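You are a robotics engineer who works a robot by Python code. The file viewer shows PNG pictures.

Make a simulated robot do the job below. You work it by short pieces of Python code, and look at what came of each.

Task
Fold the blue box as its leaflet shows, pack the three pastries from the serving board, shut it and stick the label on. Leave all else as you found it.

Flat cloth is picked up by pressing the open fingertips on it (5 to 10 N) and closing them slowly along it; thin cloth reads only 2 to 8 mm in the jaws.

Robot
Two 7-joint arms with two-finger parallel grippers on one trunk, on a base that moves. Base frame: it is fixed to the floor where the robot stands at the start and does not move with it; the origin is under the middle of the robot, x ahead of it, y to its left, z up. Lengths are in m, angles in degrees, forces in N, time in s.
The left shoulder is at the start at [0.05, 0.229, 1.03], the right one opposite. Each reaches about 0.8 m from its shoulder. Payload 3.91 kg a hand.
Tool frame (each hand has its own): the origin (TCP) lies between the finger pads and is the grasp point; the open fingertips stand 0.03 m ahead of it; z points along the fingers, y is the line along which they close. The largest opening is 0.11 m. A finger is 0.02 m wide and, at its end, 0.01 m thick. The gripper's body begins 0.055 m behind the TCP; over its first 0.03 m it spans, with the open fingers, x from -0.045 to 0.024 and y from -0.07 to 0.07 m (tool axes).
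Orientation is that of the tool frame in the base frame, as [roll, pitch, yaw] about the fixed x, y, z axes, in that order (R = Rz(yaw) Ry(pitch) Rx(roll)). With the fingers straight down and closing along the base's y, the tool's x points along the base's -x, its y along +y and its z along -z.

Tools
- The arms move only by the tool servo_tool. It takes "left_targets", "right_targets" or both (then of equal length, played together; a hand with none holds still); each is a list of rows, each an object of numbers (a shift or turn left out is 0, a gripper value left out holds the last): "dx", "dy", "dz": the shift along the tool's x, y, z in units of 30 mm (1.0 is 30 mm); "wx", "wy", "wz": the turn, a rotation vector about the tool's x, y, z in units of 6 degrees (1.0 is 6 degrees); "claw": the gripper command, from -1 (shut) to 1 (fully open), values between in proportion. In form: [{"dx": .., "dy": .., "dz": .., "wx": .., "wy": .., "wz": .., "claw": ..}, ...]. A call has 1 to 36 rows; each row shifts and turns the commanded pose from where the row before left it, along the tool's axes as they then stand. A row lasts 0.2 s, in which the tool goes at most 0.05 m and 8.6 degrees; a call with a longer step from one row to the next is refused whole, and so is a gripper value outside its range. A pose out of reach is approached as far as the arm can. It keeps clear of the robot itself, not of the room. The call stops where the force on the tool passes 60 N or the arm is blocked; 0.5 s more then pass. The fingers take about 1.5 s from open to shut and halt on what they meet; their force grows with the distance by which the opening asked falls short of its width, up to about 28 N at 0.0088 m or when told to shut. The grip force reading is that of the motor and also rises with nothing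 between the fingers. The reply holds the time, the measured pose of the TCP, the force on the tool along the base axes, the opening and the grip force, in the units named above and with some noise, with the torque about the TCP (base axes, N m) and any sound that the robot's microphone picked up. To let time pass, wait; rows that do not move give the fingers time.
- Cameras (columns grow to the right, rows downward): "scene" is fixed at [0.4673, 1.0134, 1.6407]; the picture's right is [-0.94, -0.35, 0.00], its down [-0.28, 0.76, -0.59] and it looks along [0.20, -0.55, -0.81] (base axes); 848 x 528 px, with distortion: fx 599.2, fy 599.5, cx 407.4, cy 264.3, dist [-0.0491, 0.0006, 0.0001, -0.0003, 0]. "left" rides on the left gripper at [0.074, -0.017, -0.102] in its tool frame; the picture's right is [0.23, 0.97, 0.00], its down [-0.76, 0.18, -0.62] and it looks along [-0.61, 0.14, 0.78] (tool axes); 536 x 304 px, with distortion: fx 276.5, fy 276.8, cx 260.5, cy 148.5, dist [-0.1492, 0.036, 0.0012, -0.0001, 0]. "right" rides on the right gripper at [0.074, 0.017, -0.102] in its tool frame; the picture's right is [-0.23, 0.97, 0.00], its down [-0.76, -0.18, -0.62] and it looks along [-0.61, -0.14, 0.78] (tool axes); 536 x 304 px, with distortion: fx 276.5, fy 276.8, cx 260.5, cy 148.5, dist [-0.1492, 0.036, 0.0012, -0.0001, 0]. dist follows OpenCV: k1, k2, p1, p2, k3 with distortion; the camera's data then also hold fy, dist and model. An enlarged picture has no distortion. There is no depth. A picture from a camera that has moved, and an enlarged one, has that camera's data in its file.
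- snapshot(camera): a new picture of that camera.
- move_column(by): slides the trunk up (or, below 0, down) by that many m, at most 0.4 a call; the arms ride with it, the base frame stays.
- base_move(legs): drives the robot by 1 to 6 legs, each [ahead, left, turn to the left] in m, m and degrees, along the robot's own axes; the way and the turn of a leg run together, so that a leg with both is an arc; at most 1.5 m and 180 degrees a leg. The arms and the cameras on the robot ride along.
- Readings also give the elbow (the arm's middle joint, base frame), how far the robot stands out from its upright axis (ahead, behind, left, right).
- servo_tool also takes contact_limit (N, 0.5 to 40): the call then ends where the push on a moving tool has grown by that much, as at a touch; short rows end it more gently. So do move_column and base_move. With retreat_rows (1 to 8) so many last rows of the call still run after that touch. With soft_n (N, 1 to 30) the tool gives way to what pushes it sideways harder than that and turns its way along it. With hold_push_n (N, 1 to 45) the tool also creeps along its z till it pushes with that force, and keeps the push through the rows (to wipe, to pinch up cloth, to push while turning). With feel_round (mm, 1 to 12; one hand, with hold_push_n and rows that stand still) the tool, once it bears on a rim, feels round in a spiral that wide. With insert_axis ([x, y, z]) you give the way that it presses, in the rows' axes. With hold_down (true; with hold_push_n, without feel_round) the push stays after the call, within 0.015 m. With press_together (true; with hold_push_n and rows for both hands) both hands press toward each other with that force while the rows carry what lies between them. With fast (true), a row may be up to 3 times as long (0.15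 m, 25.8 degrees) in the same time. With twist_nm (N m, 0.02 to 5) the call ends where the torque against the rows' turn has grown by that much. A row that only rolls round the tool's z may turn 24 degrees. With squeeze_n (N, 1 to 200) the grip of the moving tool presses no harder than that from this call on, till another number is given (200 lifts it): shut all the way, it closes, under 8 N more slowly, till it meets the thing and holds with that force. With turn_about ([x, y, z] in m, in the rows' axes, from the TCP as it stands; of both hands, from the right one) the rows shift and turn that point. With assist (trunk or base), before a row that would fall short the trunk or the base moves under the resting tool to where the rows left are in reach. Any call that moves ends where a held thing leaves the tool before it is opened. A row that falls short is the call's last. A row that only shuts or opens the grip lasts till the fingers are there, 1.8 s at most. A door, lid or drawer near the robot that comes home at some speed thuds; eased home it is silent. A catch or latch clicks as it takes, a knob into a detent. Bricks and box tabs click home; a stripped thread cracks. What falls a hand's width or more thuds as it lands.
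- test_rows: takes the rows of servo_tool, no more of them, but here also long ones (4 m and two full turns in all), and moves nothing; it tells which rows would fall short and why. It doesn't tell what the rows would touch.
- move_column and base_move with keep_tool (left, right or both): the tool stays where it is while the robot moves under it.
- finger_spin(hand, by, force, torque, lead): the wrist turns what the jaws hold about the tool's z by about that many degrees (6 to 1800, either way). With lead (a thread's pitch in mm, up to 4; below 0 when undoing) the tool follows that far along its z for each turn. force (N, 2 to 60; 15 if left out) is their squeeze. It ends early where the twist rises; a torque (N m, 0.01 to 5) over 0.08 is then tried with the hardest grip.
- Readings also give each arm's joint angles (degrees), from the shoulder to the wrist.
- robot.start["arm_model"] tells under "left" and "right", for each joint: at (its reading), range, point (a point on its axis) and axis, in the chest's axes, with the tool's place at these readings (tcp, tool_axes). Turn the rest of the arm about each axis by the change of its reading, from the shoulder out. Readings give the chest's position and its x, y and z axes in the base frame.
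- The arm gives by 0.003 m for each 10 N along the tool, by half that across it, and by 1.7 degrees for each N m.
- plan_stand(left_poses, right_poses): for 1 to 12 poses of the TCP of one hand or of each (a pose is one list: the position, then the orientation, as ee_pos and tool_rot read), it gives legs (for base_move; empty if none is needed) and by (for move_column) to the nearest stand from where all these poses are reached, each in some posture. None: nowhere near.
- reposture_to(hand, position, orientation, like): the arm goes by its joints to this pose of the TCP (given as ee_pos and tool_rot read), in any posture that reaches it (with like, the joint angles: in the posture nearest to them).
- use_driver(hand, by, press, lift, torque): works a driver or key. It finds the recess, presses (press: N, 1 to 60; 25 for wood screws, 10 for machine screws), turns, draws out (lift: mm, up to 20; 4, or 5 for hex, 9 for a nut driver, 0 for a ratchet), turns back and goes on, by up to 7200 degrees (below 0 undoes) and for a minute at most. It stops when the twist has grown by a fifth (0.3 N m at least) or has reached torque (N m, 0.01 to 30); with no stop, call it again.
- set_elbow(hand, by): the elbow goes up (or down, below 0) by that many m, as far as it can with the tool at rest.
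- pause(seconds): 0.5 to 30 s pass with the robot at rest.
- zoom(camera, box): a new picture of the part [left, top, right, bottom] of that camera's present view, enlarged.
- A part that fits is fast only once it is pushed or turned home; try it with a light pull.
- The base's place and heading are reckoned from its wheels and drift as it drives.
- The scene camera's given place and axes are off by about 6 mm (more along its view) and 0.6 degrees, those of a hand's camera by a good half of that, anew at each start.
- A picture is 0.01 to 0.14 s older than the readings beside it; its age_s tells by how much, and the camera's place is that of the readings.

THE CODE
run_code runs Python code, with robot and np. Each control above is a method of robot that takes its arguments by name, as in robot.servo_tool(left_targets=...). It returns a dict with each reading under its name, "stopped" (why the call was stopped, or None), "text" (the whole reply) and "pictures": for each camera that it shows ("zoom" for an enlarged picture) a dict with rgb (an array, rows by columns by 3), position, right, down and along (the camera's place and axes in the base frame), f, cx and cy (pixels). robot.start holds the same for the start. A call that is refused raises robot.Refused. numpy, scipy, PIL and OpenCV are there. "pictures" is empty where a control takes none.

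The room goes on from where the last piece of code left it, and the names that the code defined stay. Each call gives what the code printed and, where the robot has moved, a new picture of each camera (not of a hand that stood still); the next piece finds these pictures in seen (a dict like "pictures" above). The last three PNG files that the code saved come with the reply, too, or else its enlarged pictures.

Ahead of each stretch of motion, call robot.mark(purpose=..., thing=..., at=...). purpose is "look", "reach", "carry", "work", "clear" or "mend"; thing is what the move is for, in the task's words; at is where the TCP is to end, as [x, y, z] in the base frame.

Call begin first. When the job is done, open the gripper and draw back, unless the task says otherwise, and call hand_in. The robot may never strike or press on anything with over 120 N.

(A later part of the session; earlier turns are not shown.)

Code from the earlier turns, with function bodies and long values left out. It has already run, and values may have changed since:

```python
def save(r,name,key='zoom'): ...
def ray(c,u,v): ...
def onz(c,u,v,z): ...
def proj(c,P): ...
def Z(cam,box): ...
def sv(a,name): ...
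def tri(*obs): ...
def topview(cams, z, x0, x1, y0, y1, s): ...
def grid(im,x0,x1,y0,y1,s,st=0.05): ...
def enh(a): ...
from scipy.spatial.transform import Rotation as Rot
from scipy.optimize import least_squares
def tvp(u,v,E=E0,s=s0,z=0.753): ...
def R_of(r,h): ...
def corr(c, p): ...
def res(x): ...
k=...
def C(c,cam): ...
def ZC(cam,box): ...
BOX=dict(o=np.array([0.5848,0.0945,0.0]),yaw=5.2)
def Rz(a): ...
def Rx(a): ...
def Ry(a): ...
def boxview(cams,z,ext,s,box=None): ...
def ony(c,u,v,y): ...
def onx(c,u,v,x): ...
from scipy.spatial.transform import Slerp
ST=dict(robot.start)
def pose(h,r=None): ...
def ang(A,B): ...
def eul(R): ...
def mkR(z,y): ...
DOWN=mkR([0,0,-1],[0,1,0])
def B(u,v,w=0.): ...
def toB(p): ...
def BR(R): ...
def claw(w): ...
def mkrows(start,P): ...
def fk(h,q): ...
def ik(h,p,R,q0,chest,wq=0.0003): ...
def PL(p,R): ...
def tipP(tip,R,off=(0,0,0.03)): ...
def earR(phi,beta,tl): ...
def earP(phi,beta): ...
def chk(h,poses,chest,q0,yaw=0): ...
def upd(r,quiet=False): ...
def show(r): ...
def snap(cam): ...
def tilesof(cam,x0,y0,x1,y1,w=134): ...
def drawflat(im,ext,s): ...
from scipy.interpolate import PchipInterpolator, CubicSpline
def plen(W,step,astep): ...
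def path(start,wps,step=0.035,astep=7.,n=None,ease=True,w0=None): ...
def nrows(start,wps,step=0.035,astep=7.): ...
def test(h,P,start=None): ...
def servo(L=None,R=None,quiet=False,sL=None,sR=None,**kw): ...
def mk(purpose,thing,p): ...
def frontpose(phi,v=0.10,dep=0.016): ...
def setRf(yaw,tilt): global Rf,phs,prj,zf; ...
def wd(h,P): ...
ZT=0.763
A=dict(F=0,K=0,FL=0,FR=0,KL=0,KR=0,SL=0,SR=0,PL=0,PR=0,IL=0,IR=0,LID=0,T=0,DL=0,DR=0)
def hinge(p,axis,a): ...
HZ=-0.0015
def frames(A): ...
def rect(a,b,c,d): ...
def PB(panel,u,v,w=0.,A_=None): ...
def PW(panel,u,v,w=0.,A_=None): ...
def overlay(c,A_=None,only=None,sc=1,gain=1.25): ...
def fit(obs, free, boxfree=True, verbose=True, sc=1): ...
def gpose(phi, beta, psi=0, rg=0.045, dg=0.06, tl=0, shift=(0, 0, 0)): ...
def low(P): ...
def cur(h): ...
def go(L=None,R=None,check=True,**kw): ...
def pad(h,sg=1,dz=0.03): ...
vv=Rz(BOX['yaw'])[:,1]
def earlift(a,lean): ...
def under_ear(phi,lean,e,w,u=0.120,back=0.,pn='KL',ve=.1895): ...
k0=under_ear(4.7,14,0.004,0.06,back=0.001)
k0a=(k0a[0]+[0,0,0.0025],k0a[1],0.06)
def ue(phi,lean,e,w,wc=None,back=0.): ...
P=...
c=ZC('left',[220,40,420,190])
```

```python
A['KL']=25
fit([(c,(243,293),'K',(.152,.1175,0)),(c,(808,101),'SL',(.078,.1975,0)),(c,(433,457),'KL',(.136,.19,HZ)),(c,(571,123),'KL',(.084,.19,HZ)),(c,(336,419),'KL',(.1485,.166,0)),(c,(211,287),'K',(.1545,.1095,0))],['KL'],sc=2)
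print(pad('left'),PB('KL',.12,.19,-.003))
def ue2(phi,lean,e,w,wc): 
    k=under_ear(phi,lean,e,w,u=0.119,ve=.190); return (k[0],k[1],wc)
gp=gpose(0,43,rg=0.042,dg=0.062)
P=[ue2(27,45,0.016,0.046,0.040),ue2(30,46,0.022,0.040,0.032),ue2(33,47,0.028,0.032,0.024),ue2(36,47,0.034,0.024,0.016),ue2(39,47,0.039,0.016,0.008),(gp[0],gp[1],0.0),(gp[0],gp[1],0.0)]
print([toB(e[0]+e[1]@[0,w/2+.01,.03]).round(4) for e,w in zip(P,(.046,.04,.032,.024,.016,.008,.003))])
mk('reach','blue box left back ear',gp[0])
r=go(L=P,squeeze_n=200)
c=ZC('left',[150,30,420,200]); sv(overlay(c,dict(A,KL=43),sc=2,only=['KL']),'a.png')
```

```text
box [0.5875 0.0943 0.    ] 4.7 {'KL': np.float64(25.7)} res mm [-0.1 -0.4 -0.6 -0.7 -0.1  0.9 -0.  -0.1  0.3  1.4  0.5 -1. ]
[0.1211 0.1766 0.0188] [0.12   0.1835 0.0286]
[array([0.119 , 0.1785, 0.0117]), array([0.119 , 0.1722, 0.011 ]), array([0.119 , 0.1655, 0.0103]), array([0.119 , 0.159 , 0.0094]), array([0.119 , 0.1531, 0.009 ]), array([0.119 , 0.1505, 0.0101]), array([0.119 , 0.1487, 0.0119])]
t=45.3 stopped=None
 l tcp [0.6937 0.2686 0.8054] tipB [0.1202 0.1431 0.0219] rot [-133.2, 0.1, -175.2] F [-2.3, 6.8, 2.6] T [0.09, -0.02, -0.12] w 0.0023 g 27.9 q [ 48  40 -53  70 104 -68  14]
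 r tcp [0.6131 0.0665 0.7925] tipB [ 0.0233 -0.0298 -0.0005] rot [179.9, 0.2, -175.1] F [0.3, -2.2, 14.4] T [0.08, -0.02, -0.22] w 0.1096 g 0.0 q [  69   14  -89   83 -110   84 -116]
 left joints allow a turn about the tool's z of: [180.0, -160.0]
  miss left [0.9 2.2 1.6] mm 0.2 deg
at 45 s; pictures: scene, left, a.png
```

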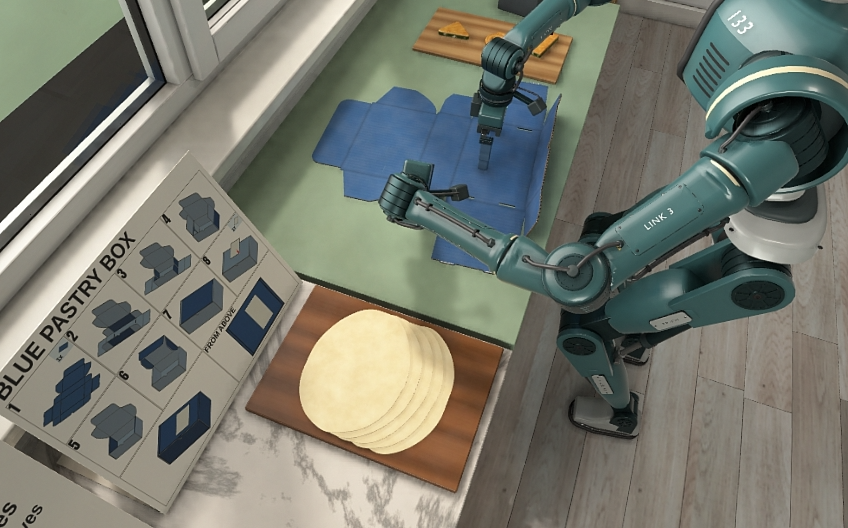

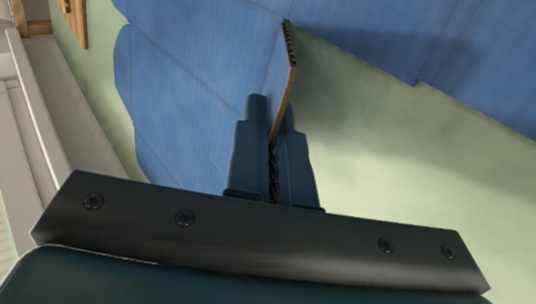

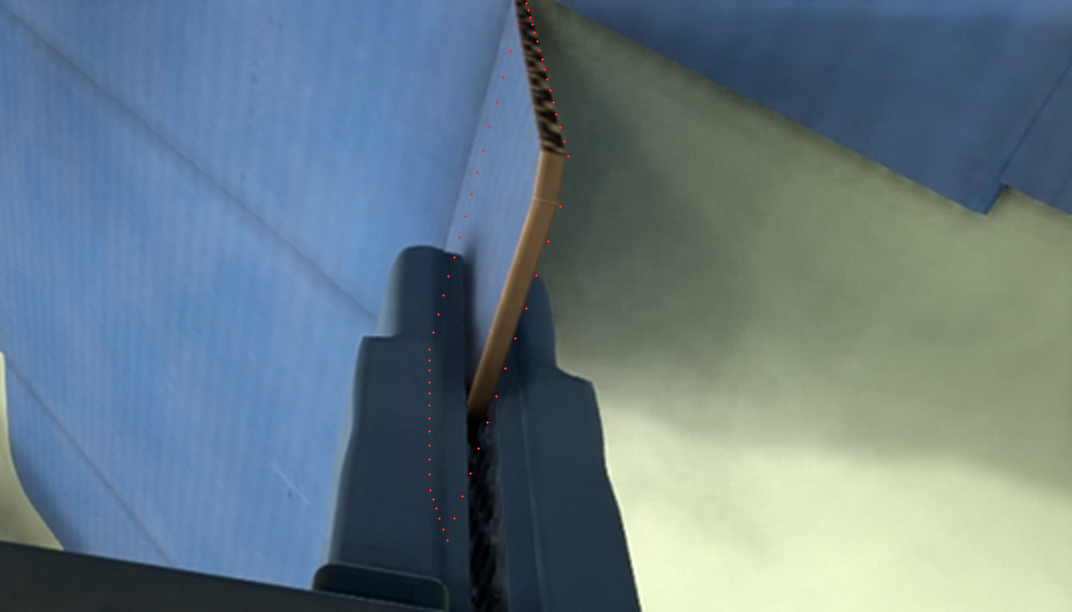

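```python
def gpose2(phi,beta,psi=0,tl=18,rc=0.041,dc=0.047,shift=(0,0,0)):
    T=hinge((-.078,0,-.003),(0,-1,0),psi)@frames(dict(A,K=phi,KL=beta))['KL']
    q=(T@np.array([.077+rc,.1175+dc,HZ,1]))[:3]+np.array(shift)
    R=T[:3,:3]@Rz(-tl)@mkR([0,-1,0],[0,0,-1])
    return (B(*(q-R[:,2]*0.015)),BR(R))
qL=np.array(ST['left_joint angles'])
for tl in(16,20):
    KEY=[(0,43,0),(20,37,1),(45,25,6),(70,11,13),(100,0,18),(125,-7,20),(145,-12,20)]
    BACK=[(120,-4,19),(95,12,14),(78,30,6),(70,42,0)]
    G=[gpose2(*k,tl=tl) for k in KEY+BACK]
    print(tl,[(float(a),float(b)) for a,b in low(G)])
    chk('left',G,np.array(ST['chest position']),qL)
    r=robot.test_rows(left_targets=mkrows(cur('left'),G)); print(r['text'])
```

```text
16 [(0.108, 0.024), (0.09, 0.033), (0.046, 0.039), (0.02, 0.068), (0.015, 0.049), (0.031, 0.031), (0.05, 0.022), (0.021, 0.03), (-0.003, 0.044), (0.006, 0.055), (0.021, 0.046)]
  err 0.0mm 0.0deg q [ 57  29 -56  46 107 -88   4] elbow [0.44 0.44 0.98] wrist [0.74 0.4  0.93]
  err 0.0mm 0.0deg q [ 45  40 -49  71 106 -72  -4] elbow [0.39 0.5  0.96] wrist [0.68 0.42 0.94]
  err 0.0mm 0.0deg q [ 29  46 -36  84 111 -60 -34] elbow [0.33 0.52 0.94] wrist [0.62 0.44 0.92]
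  err 0.0mm 0.0deg q [ 20  42 -24  85 117 -63 -74] elbow [0.3  0.51 0.92] wrist [0.6  0.45 0.9 ]
  err 0.0mm 0.0deg q [  15   40  -17   88  116  -67 -111] elbow [0.28 0.51 0.9 ] wrist [0.58 0.46 0.9 ]
  err 0.0mm 0.0deg q [  10   39  -13   92  112  -66 -137] elbow [0.27 0.5  0.89] wrist [0.56 0.45 0.89]
  err 0.0mm 0.0deg q [   5   37  -10   96  109  -63 -156] elbow [0.25 0.5  0.88] wrist [0.54 0.45 0.89]
  err 0.0mm 0.0deg q [  10   39  -13   91  114  -66 -132] elbow [0.27 0.5  0.89] wrist [0.56 0.45 0.89]
  err 0.0mm 0.0deg q [   8   40  -16   92  118  -56 -102] elbow [0.26 0.51 0.89] wrist [0.55 0.45 0.87]
  err 0.0mm 0.0deg q [  6  47 -23 102 105 -36 -61] elbow [0.25 0.53 0.91] wrist [0.53 0.42 0.89]
  err 0.0mm 0.0deg q [  6  43 -22 108  74 -39 -20] elbow [0.25 0.52 0.9 ] wrist [0.52 0.39 0.91]
every row is in reach
20 [(0.109, 0.022), (0.096, 0.035), (0.054, 0.043), (0.029, 0.073), (0.023, 0.054), (0.036, 0.034), (0.053, 0.024), (0.027, 0.033), (0.005, 0.049), (0.015, 0.06), (0.03, 0.051)]
  err 0.0mm 0.0deg q [ 59  25 -56  38 106 -94   1] elbow [0.46 0.42 0.99] wrist [0.75 0.4  0.92]
  err 0.0mm 0.0deg q [ 48  38 -50  67 106 -77  -5] elbow [0.4  0.49 0.97] wrist [0.69 0.41 0.94]
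  err 0.0mm 0.0deg q [ 32  45 -38  83 109 -63 -32] elbow [0.34 0.52 0.95] wrist [0.63 0.43 0.93]
  err 0.0mm 0.0deg q [ 22  44 -27  87 114 -63 -71] elbow [0.31 0.52 0.92] wrist [0.6  0.45 0.91]
  err 0.0mm 0.0deg q [  14   43  -19   92  113  -63 -107] elbow [0.28 0.51 0.91] wrist [0.57 0.45 0.91]
  err 0.0mm 0.0deg q [   8   41  -13   96  110  -61 -134] elbow [0.26 0.51 0.9 ] wrist [0.55 0.45 0.9 ]
  err 0.0mm 0.0deg q [   3   39  -10   99  107  -58 -154] elbow [0.24 0.5  0.89] wrist [0.53 0.44 0.89]
  err 0.0mm 0.0deg q [   8   41  -14   95  111  -61 -129] elbow [0.26 0.51 0.9 ] wrist [0.55 0.45 0.9 ]
  err 0.0mm 0.0deg q [  8  43 -17  95 114 -53 -97] elbow [0.26 0.52 0.9 ] wrist [0.55 0.44 0.89]
  err 0.0mm 0.0deg q [  8  47 -23 103  98 -39 -53] elbow [0.25 0.53 0.92] wrist [0.53 0.42 0.9 ]
  err 0.0mm 0.0deg q [  9  44 -23 108  72 -44 -16] elbow [0.26 0.52 0.91] wrist [0.53 0.39 0.92]
every row is in reach
at 45 s; pictures: scene
```

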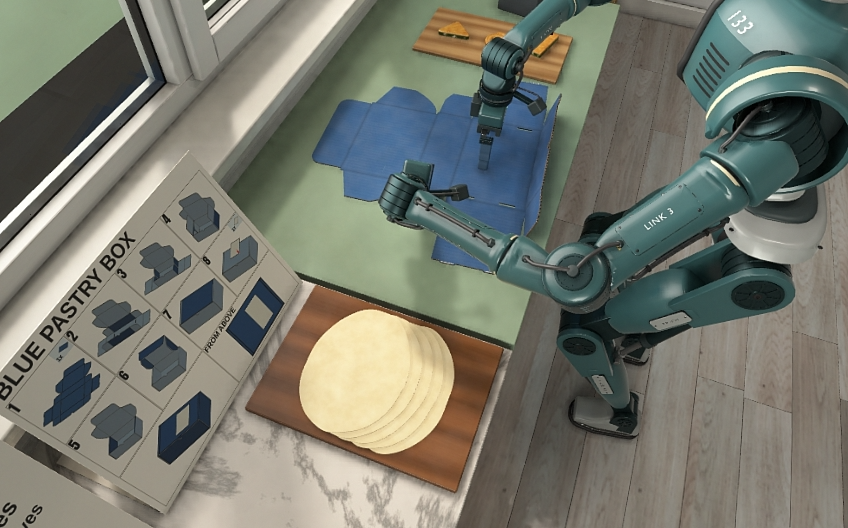

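```python
TL=20
g0=gpose2(0,43,0,tl=TL); g0=(g0[0]+np.array([0,0.001,0.001]),g0[1])
mk('reach','blue box left back ear',g0[0])
P=[(e[0],e[1],0.006) for e in path(cur('left'),[g0],n=4,ease=False)]+[(g0[0],g0[1],0.0)]
r=go(L=P)
c=ZC('left',[150,30,420,200]); sv(overlay(c,dict(A,KL=43),sc=2,only=['KL']),'a.png')
KEY=np.array([(0,43,0),(20,37,1),(45,25,7),(70,11,15),(100,0,20),(125,-10,21),(145,-17,21)],float)
fk_=PchipInterpolator(KEY[:,0],KEY)
PLr=[gpose2(*fk_(a),tl=TL) for a in (2,6,11,17,23,29,35,41,47,53,59,65,71,77,84,91,98,105,112,119,126,132,138,142,144)]
print(max(ang(a[1],b[1]) for a,b in zip(PLr[:-1],PLr[1:])))
Rw=(tipP(B(0.0,-0.285,0.125),BR(DOWN)),BR(DOWN),0.11)
PRr=path(cur('right'),[(cur('right')[0]+[0,-0.01,0.05],BR(DOWN)),Rw],step=.042)
print(len(PRr))
```

```text
t=47.0 stopped=None
 l tcp [0.6987 0.2675 0.8018] tipB [0.1148 0.1428 0.0195] rot [-131.3, -13.5, 170.1] F [-0.3, 2.9, -1.0] T [0.07, -0.05, -0.07] w 0.0023 g 27.5 q [ 59  25 -57  38 107 -94   0]
 r tcp [0.6131 0.0664 0.7925] tipB [ 0.0233 -0.0299 -0.0005] rot [179.9, 0.2, -175.1] F [0.0, -2.3, 13.7] T [0.05, 0.02, -0.26] w 0.1098 g 0.0 q [  69   14  -89   83 -110   84 -115]
 left joints allow a turn about the tool's z of: [170.0, -170.0]
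  miss left [ 1.8  0.4 -2.4] mm 0.3 deg
8.89267430320153
9
at 47 s; pictures: scene, left, a.png
```

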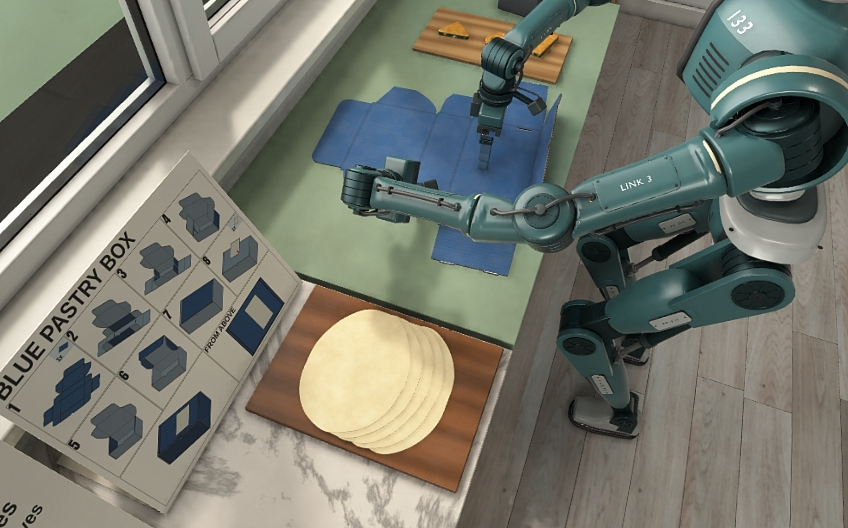

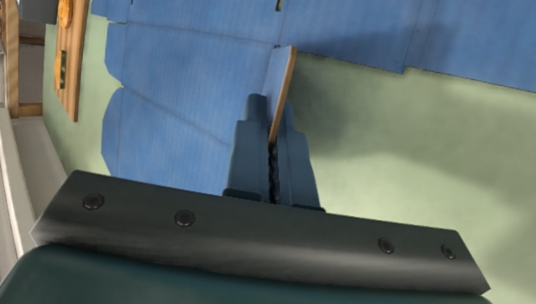

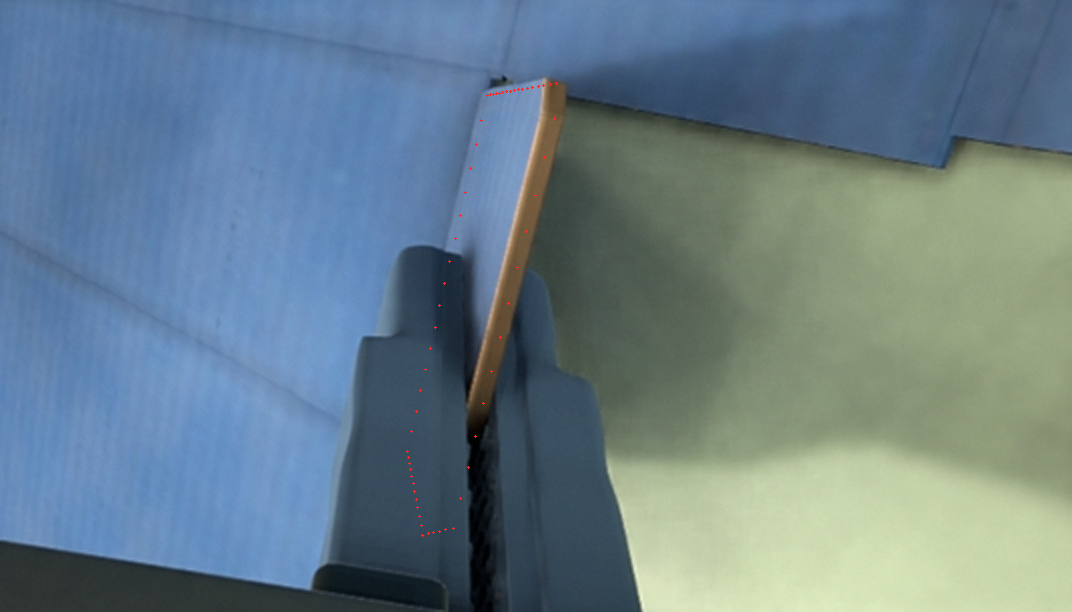

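```python
PLr=[gpose2(*fk_(a),tl=TL) for a in (0.5,3,7.5,13,19,25,30.5,36,41.5,47,52.5,58,63.5,69,75,81,87,93,97)]
print(max(ang(a[1],b[1]) for a,b in zip(PLr[:-1],PLr[1:])))
mk('work','blue box back wall',PLr[-1][0])
r=go(L=PLr,R=PRr)
def ovl_tip(c,A_,psi,**kw):
    global frames
    f0=frames; H=hinge((-.078,0,-.003),(0,-1,0),psi)
    frames=lambda a:{k:H@v for k,v in f0(a).items()}
    try: return overlay(c,A_,**kw)
    finally: frames=f0
c=ZC('scene',[380,20,620,300]); k=fk_(97); sv(ovl_tip(c,dict(A,K=k[0],KL=k[1]),k[2],sc=1.5),'a.png')
```

```text
8.152477287836327
Traceback (most recent call last):
  File "code41", line 5, in <module>
    r=go(L=PLr,R=PRr)
  File "code31", line 13, in go
    r=servo(L=L,R=R,sL=cur('left'),sR=cur('right'),**kw)
  File "code18", line 29, in servo
    r=upd(robot.servo_tool(**a,**kw),quiet)
          ~~~~~~~~~~~~~~~~^^^^^^^^^^
Refused: row 8 steps farther than a row can; nothing moved
at 47 s; pictures: scene
```

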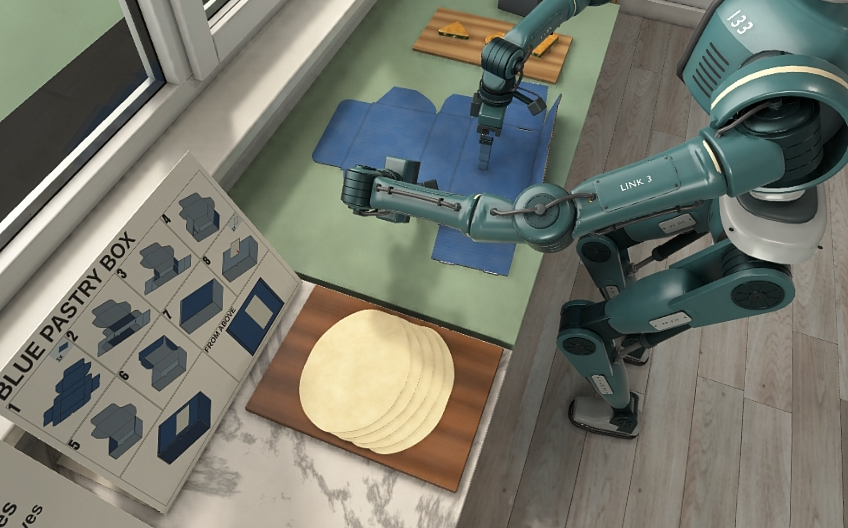

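```python
def path(start,wps,step=0.035,astep=7.,n=None,ease=True,smooth=True):
    W=[start]+list(wps); d=plen(W,step,astep); s=np.concatenate([[0],np.cumsum(d)])
    X=np.array([w[0] for w in W])
    f=PchipInterpolator(s,X) if (len(W)>2 and smooth) else (lambda t:np.stack([np.interp(t,s,X[:,i]) for i in range(3)],-1))
    sl=Slerp(s,Rot.from_matrix([w[1] for w in W]))
    td=np.linspace(0,s[-1],400); Pd=f(td); Rd=sl(td)
    dd=np.maximum(np.linalg.norm(np.diff(Pd,axis=0),axis=1)/step,np.degrees((Rd[:-1].inv()*Rd[1:]).magnitude())/astep)+1e-9
    sd=np.concatenate([[0],np.cumsum(dd)])
    nn=n or max(1,int(np.ceil(sd[-1]+(1.0 if ease else 0))))
    wt=np.ones(nn)
    if ease and nn>=3: wt[0]=.55; wt[-1]=.45
    ts=np.interp(np.cumsum(wt)/wt.sum()*sd[-1],sd,td); ts[-1]=s[-1]
    out=[]
    for t in ts:
        k=min(np.searchsorted(s,t-1e-9),len(W)-1); g=W[k][2] if len(W[k])>2 else None
        out.append((np.array(f(t)),sl(t).as_matrix(),g))
    return out
PRr=path(cur('right'),[(cur('right')[0]+[0,-0.01,0.05],BR(DOWN)),Rw],step=.045); print(len(PRr))
mk('work','blue box back wall',PLr[-1][0])
r=go(L=PLr,R=PRr)
def ovl_tip(c,A_,psi,**kw):
    global frames
    f0=frames; H=hinge((-.078,0,-.003),(0,-1,0),psi)
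    frames=lambda a:{k:H@v for k,v in f0(a).items()}
    try: return overlay(c,A_,**kw)
    finally: frames=f0
c=ZC('scene',[380,20,620,300]); k=fk_(97); sv(ovl_tip(c,dict(A,K=k[0],KL=k[1]),k[2],sc=1.5),'a.png')
```

```text
9
t=51.3 stopped=None
 l tcp [0.621  0.2747 0.8556] tipB [0.0532 0.1487 0.0839] rot [123.0, 58.0, 43.6] F [0.1, 0.0, 0.4] T [-0.3, 0.16, -0.1] w 0.0023 g 27.9 q [  16   46  -23   92  118  -59 -107]
 r tcp [ 0.6128 -0.1897  0.9124] tipB [ 0.0018 -0.2852  0.1194] rot [-179.9, -0.2, -174.7] F [-0.4, 0.4, 0.2] T [-0.01, 0.03, 0.02] w 0.1099 g 0.1 q [  78   56  -79  103  -96   92 -138]
 left joints allow a turn about the tool's z of: [70.0, -300.0] | right joints allow a turn about the tool's z of: [310.0, -30.0]
  miss left [ 2.7 -1.3  1.1] mm 0.7 deg
  miss right [ 1.9  0.  -5.6] mm 0.6 deg
at 51 s; pictures: scene, right, left, a.png
```

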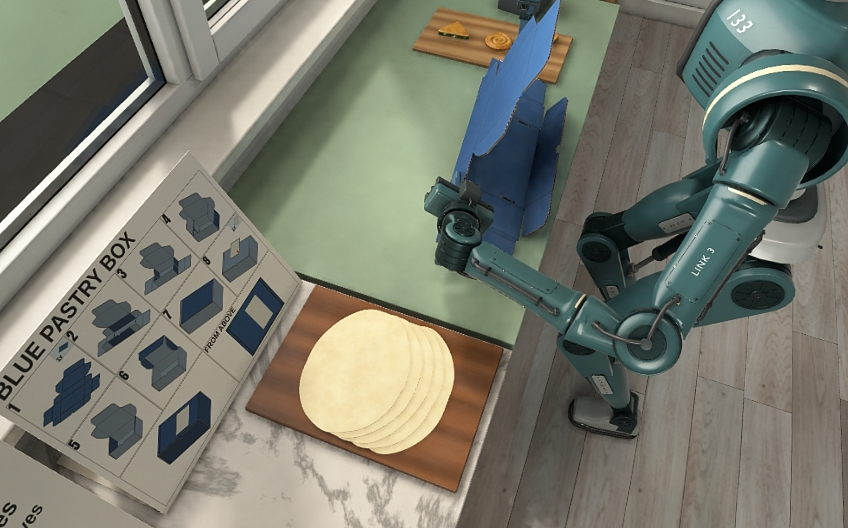

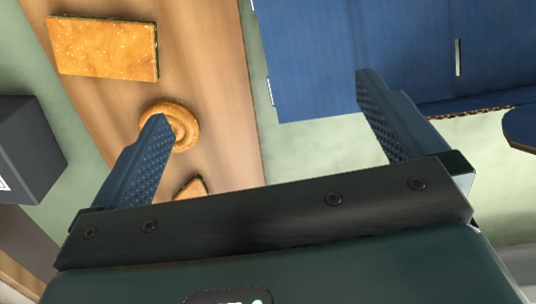

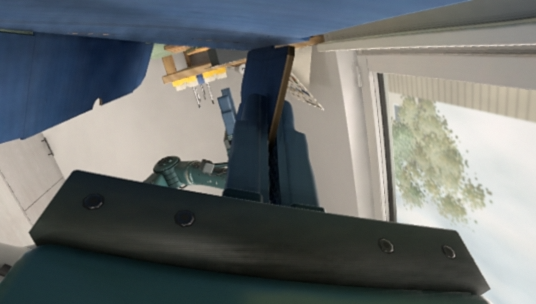

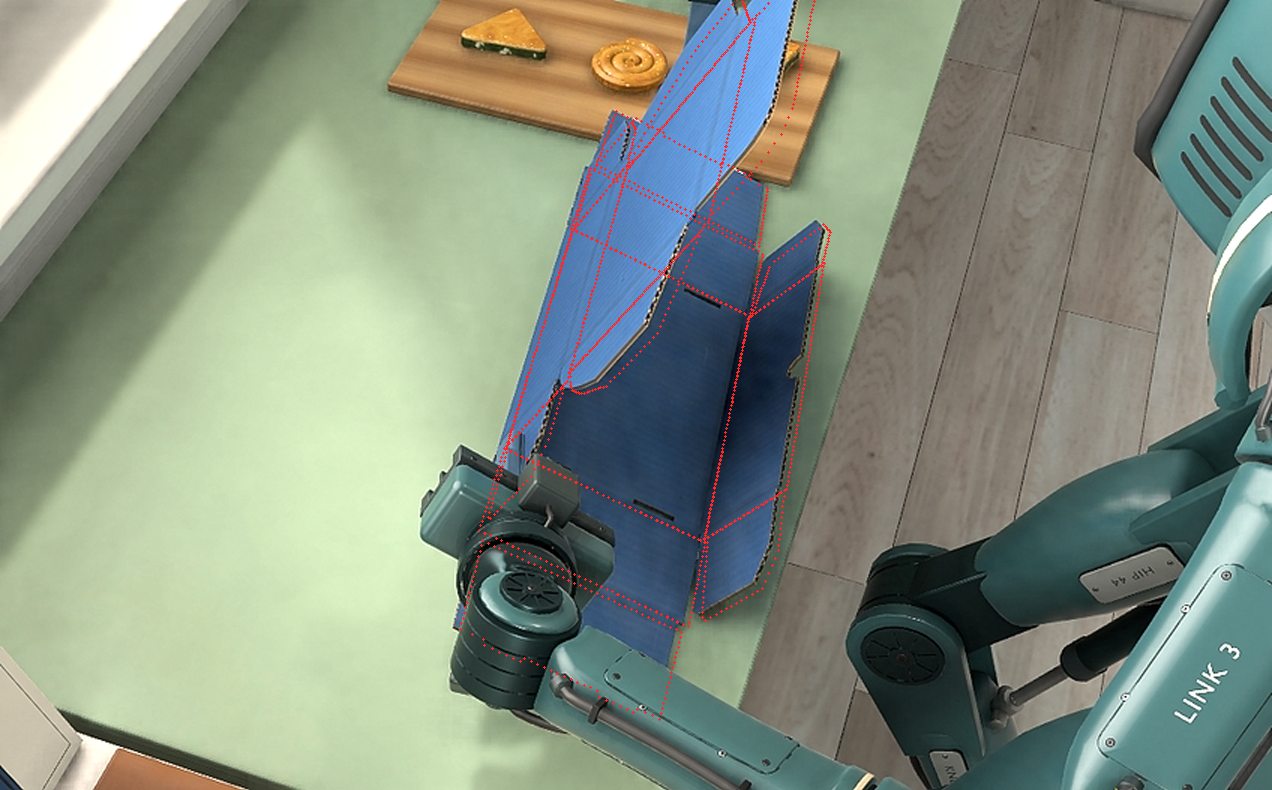

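```python
PLr=[gpose2(*fk_(a),tl=TL) for a in (100,106,112.5,119,126,132.5,138.5,143,146,148)]
PLr+=[PLr[-1]]*2
mk('work','blue box back wall',PLr[-1][0])
r=go(L=PLr)
c=ZC('scene',[420,20,700,300]); k=fk_(146); sv(ovl_tip(c,dict(A,K=k[0],KL=k[1]),k[2],sc=1.5),'a.png')
```

```text
t=53.9 stopped=None
 l tcp [0.5985 0.2713 0.8472] tipB [0.0338 0.1485 0.074 ] rot [110.0, 5.3, 23.8] F [1.2, 0.7, 6.2] T [-0.4, 0.44, -0.03] w 0.0040 g 27.6 q [   5   45  -15  102  107  -53 -154]
 r tcp [ 0.6126 -0.1898  0.9123] tipB [ 0.0017 -0.2853  0.1193] rot [-179.9, -0.1, -174.7] F [0.9, -0.3, 0.6] T [-0.02, -0.02, 0.0] w 0.1099 g 0.0 q [  78   56  -79  103  -97   92 -138]
 left joints allow a turn about the tool's z of: [20.0, -360.0]
  miss left [ 1.  -0.1  2.9] mm 1.1 deg
at 55 s; pictures: scene, left, a.png
```

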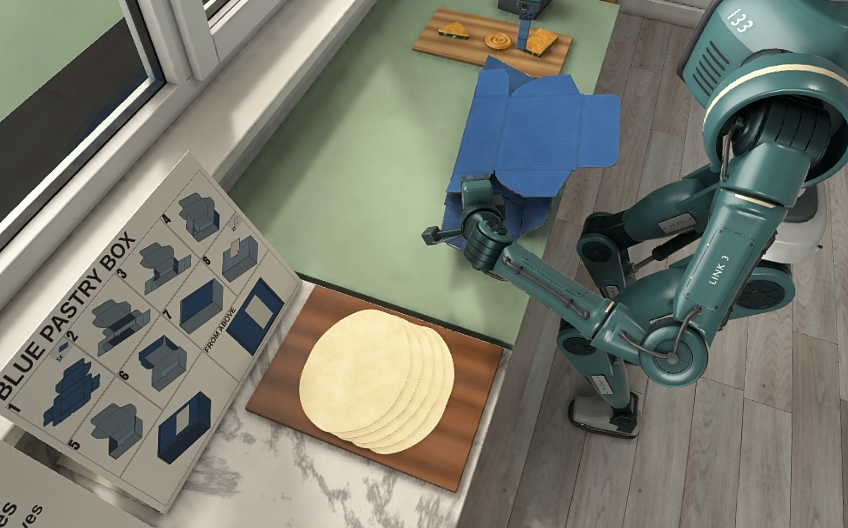

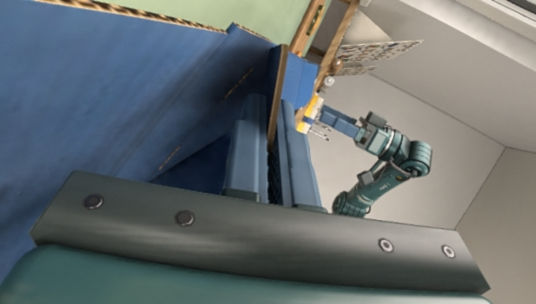

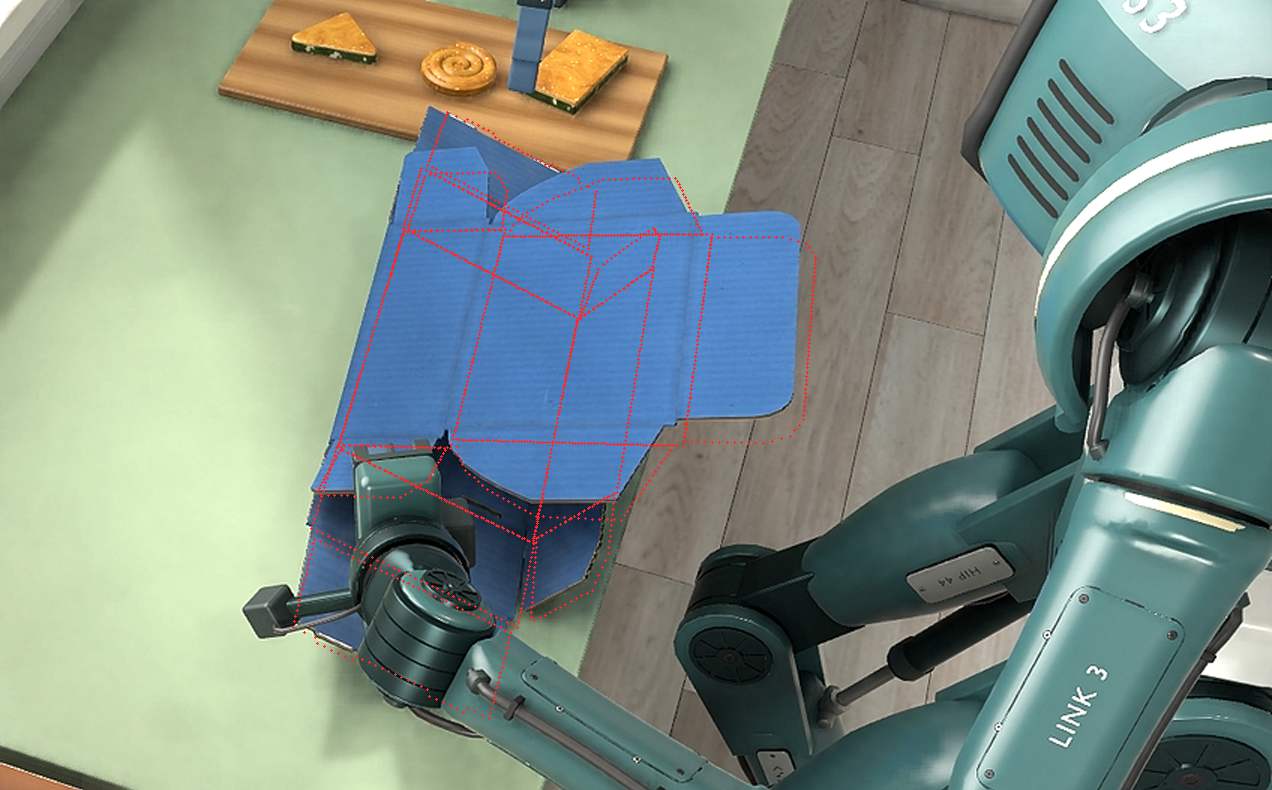

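```python
KB=np.array([(71,38,0),(78,24,7),(90,10,15),(105,-2,19.5),(125,-10,21),(148,-17,21)],float)
fb=PchipInterpolator(KB[:,0],KB)
W=[gpose2(*fb(a),tl=TL) for a in (140,130,120,110,100,92,85,80,76,73,71)]
P=path(cur('left'),W,astep=7.5,step=.02)
print(len(P),min(float(a) for a,b in low(P)),min(float(b) for a,b in low(P)))
mk('carry','blue box',P[-1][0])
r=go(L=P)
A.update(K=71,KL=38,KR=-5)
c=ZC('scene',[380,0,620,300]); sv(overlay(c,sc=1.5),'a.png')
```

```text
17 0.013 0.036
t=58.7 stopped=None
 l tcp [0.6312 0.2658 0.8195] tipB [0.0712 0.145  0.0418] rot [-151.8, 56.2, 158.8] F [0.3, 4.0, 2.4] T [-0.64, -0.18, 0.27] w 0.0022 g 27.8 q [ 21  56 -43 105  90 -27 -24]
 r tcp [ 0.6128 -0.1895  0.9124] tipB [ 0.0018 -0.285   0.1194] rot [-179.9, -0.2, -174.7] F [-0.7, 0.5, -0.6] T [-0.02, -0.01, 0.0] w 0.1099 g 0.0 q [  78   56  -79  103  -97   92 -138]
 left joints allow a turn about the tool's z of: [150.0, -190.0]
  miss left [1.  1.8 2.1] mm 1.7 deg
at 59 s; pictures: scene, left, a.png
```

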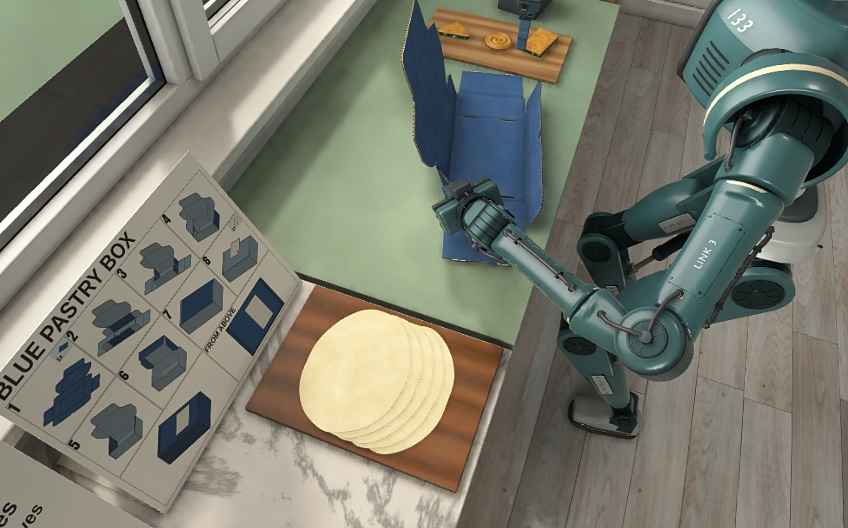

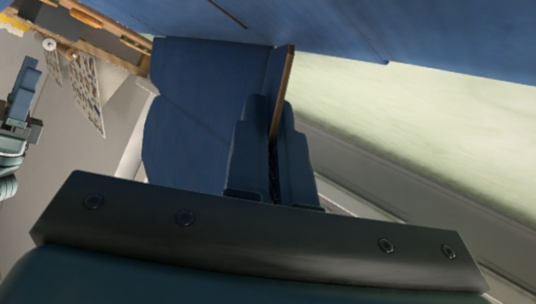

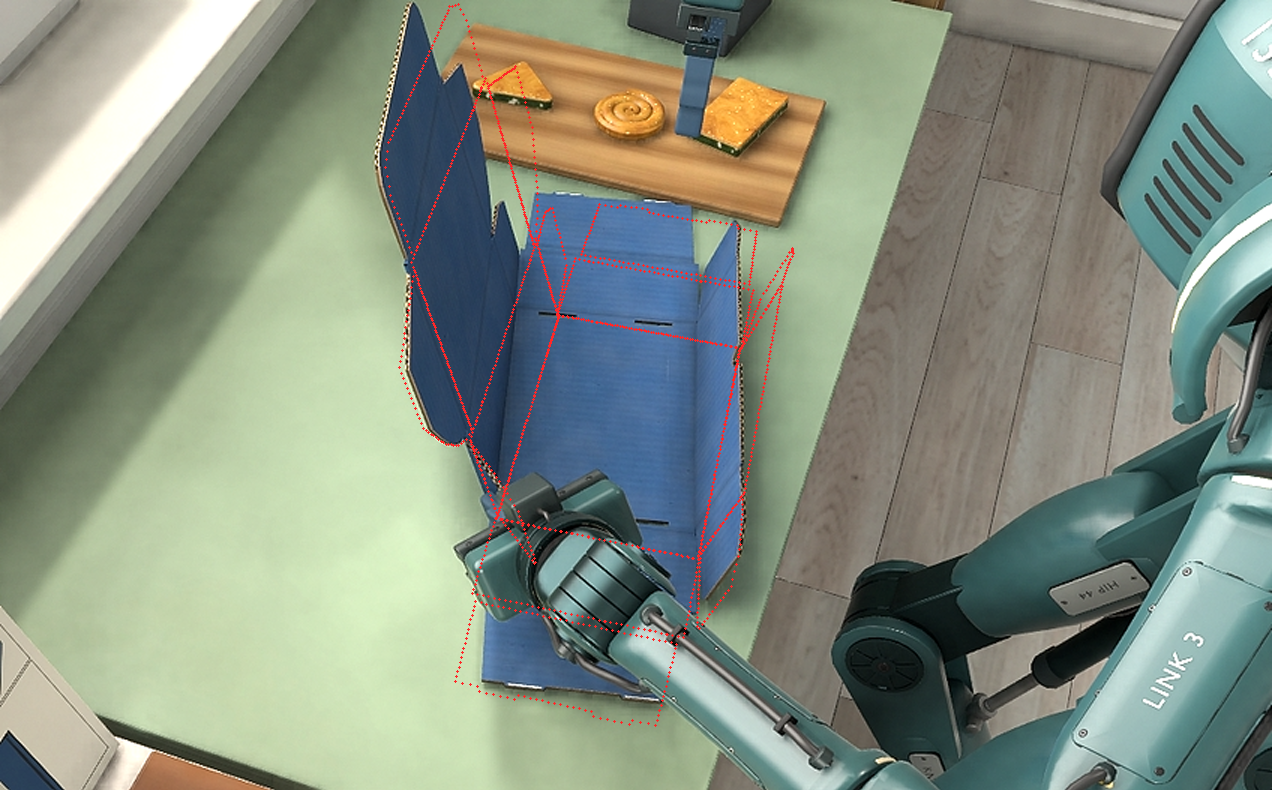

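```python
def fit6(obs,free,sc=1):
    def f(x):
        A_=dict(A,**{k:x[6+i] for i,k in enumerate(free)}); r=[]
        Rr=Rz(x[3])@Ry(x[4])@Rx(x[5])
        for c,px,pn,q in obs:
            X=np.array([BOX['o'][0],BOX['o'][1],ZT])+x[:3]*1e-3+Rr@PB(pn,*q,A_=A_); r+=list((proj(c,X)[0]-(np.array(px)+.5)/sc+.5)*np.linalg.norm(X-c['position'])/c['f']*1000)
        return np.array(r+[(x[6+i]-A[k])*0.003 for i,k in enumerate(free)])
    s=least_squares(f,np.array([0,0,0,BOX['yaw'],0,0]+[float(A[k]) for k in free])); print('dxyz mm',s.x[:3].round(1),'yaw pitch roll',s.x[3:6].round(1),dict(zip(free,s.x[6:].round(1))),s.fun[:2*len(obs)].round(1)); return s.x
x=fit6([(c,(539,312),'base',(.057,-.1165,0)),(c,(578,314),'base',(.025,-.1165,0)),(c,(635,319),'base',(-.025,-.1165,0)),(c,(672,322),'base',(-.057,-.1165,0)),(c,(668,521),'base',(-.057,.112,0)),
 (c,(536,193),'IR',(.071,-.279,0)),(c,(692,206),'IR',(-.071,-.279,0)),(c,(483,681),'IL',(.071,.279,0)),(c,(697,609),'SL',(-.078,.1975,0)),
 (c,(739,362),'F',(-.154,.0105,HZ)),(c,(409,266),'LID',(.3045,.1095,HZ)),(c,(466,441),'LID',(.1545,.1095,HZ)),(c,(460,67),'DR',(.273,-.1775,HZ)),(c,(408,371),'DL',(.22,.1775,HZ))],['F','K','LID','SR','SL'],sc=1.5)
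```

```text
dxyz mm [22.3 -8.9  3.7] yaw pitch roll [12.4 -0.2  2.9] {'F': np.float64(74.7), 'K': np.float64(67.0), 'LID': np.float64(6.0), 'SR': np.float64(3.8), 'SL': np.float64(-6.5)} [ -0.1   1.3  -1.3   2.6   0.5   3.1   1.3   3.6   1.3  -4.6   0.4  -0.3   1.1   0.6  -2.7  -0.5  -1.2   0.    1.1  -3.5  -4.1 -13.2  -5.9 -15.2  -1.8  -2.1
  11.2  28.7]
at 59 s; pictures: none, as the robot has not moved
```

```python
p,R=cur('left')
mk('clear','blue box left back ear',p-R[:,2]*0.06)
Rn=Rot.from_matrix(R); tgtR=Rz(10)@Rx(-35)@DOWN
sl=Slerp([0,1],Rot.from_matrix([R,tgtR])); print(ang(R,tgtR))
P=[(p,R,0.006)]+path((p,R),[(p-R[:,2]*0.02,R,0.012),(p-R[:,2]*0.055+[0,0.005,0.005],sl(0.08).as_matrix(),0.016),(p-R[:,2]*0.055+[0.025,0.055,0.035],sl(0.55).as_matrix(),0.016)],step=.02)
r=go(L=P)
c=ZC('scene',[380,0,620,300]); BOX['yaw']=12.4; BOX['o']=BOX['o']+[0.022,-0.009,0]; A.update(K=72,KL=15); sv(overlay(c,sc=1.8),'a.png')
```

```text
62.0929145866827
t=61.7 stopped=None
 l tcp [0.6268 0.3584 0.8793] tipB [0.0689 0.2412 0.0943] rot [-143.8, 24.9, 178.3] F [0.3, 0.6, -0.2] T [-0.03, -0.02, 0.01] w 0.0160 g 0.0 q [ 32  67 -40 103  99 -55   8]
 r tcp [ 0.6128 -0.1897  0.9124] tipB [ 0.0019 -0.2852  0.1194] rot [-179.9, -0.1, -174.7] F [-0.7, 0.3, -0.1] T [-0.03, 0.0, -0.02] w 0.1099 g 0.1 q [  78   56  -79  103  -97   92 -138]
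 left joints allow a turn about the tool's z of: [180.0, -160.0]
  miss left [-1.2  0.7 -1.2] mm 0.4 deg
at 62 s; pictures: scene, left, a.png
```

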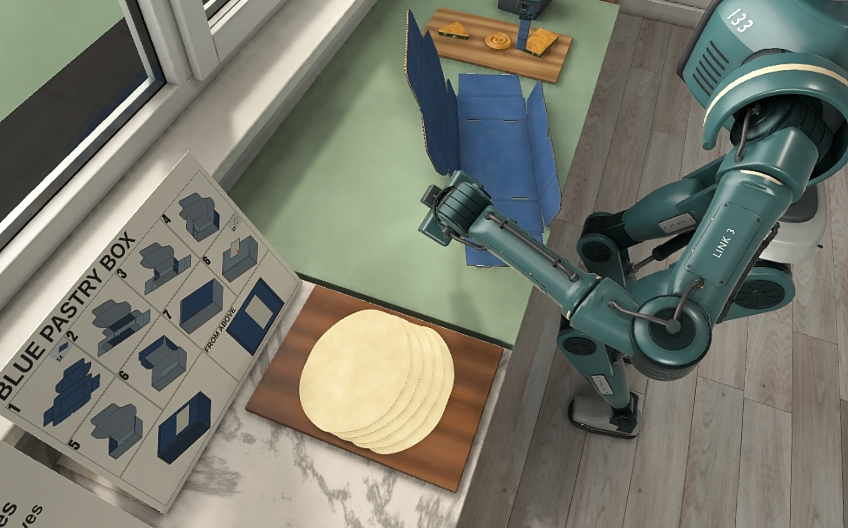

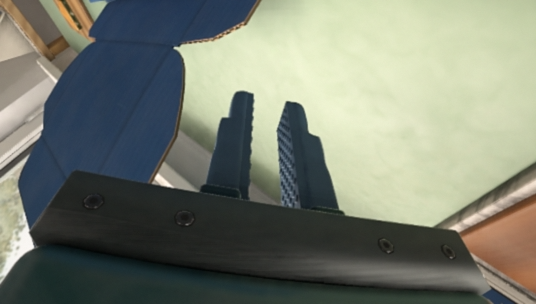

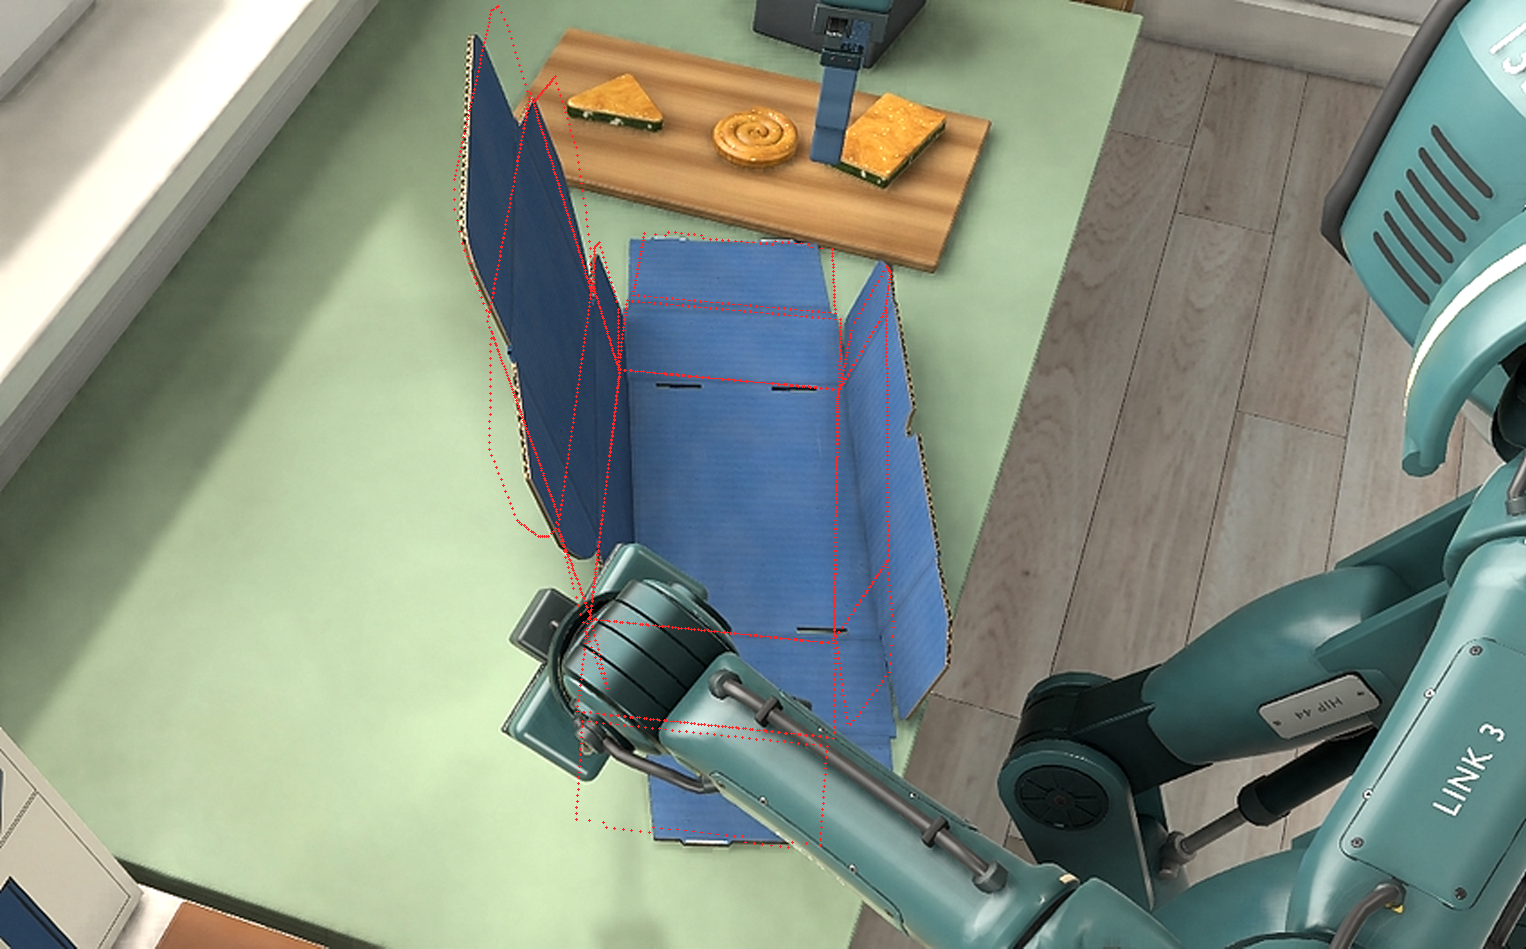

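```python
cl=ZC('left',[0,0,300,200])
fit([(c,(656,383),'base',(.057,-.1165,0)),(c,(701,384),'base',(.025,-.1165,0)),(c,(772,386),'base',(-.025,-.1165,0)),(c,(817,387),'base',(-.057,-.1165,0)),(c,(847,628),'base',(-.057,.112,0)),(c,(797,627),'base',(-.025,.112,0)),
 (c,(630,240),'IR',(.071,-.279,0)),(c,(817,244),'IR',(-.071,-.279,0)),(c,(654,838),'IL',(.071,.279,0)),(c,(896,737),'SL',(-.078,.1975,0)),(c,(837,314),'SR',(-.078,-.1975,0)),
 (c,(919,437),'F',(-.154,.0105,HZ)),(c,(912,409),'F',(-.154,-.0105,HZ)),(c,(511,352),'LID',(.3045,.1095,HZ)),(c,(534,100),'DR',(.273,-.1775,HZ)),(c,(527,479),'DL',(.22,.1775,HZ)),(c,(598,256),'KR',(.136,-.19,HZ)),(c,(886,262),'FR',(-.136,-.19,HZ)),(c,(948,665),'FL',(-.136,.19,HZ))],['F','K','LID','SR','SL','KR','FR','FL'],sc=1.8)
sv(overlay(c,sc=1.8),'a.png'); sv(overlay(cl,sc=2),'b.png')
```

```text
box [0.594  0.0808 0.    ] 17.38 {'F': np.float64(72.6), 'K': np.float64(63.5), 'LID': np.float64(6.8), 'SR': np.float64(-1.4), 'SL': np.float64(-2.3), 'KR': np.float64(0.6), 'FR': np.float64(-6.5), 'FL': np.float64(-7.3)} res mm [-0.1 -3.1  0.2 -2.7  0.2 -2.4  0.6 -2.1 -2.6 -2.1 -3.  -2.6  2.3 -0.2  2.8  1.4 -6.  -0.8 -5.1 -1.9  1.1 -0.6 -0.6 -3.9  1.9 -0.2 -3.2 -3.1 -0.6 -4.4 12.6
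 35.7 -1.6 -4.4  0.9 -2.2 -0.   0.2]
at 62 s; pictures: a.png, b.png
```

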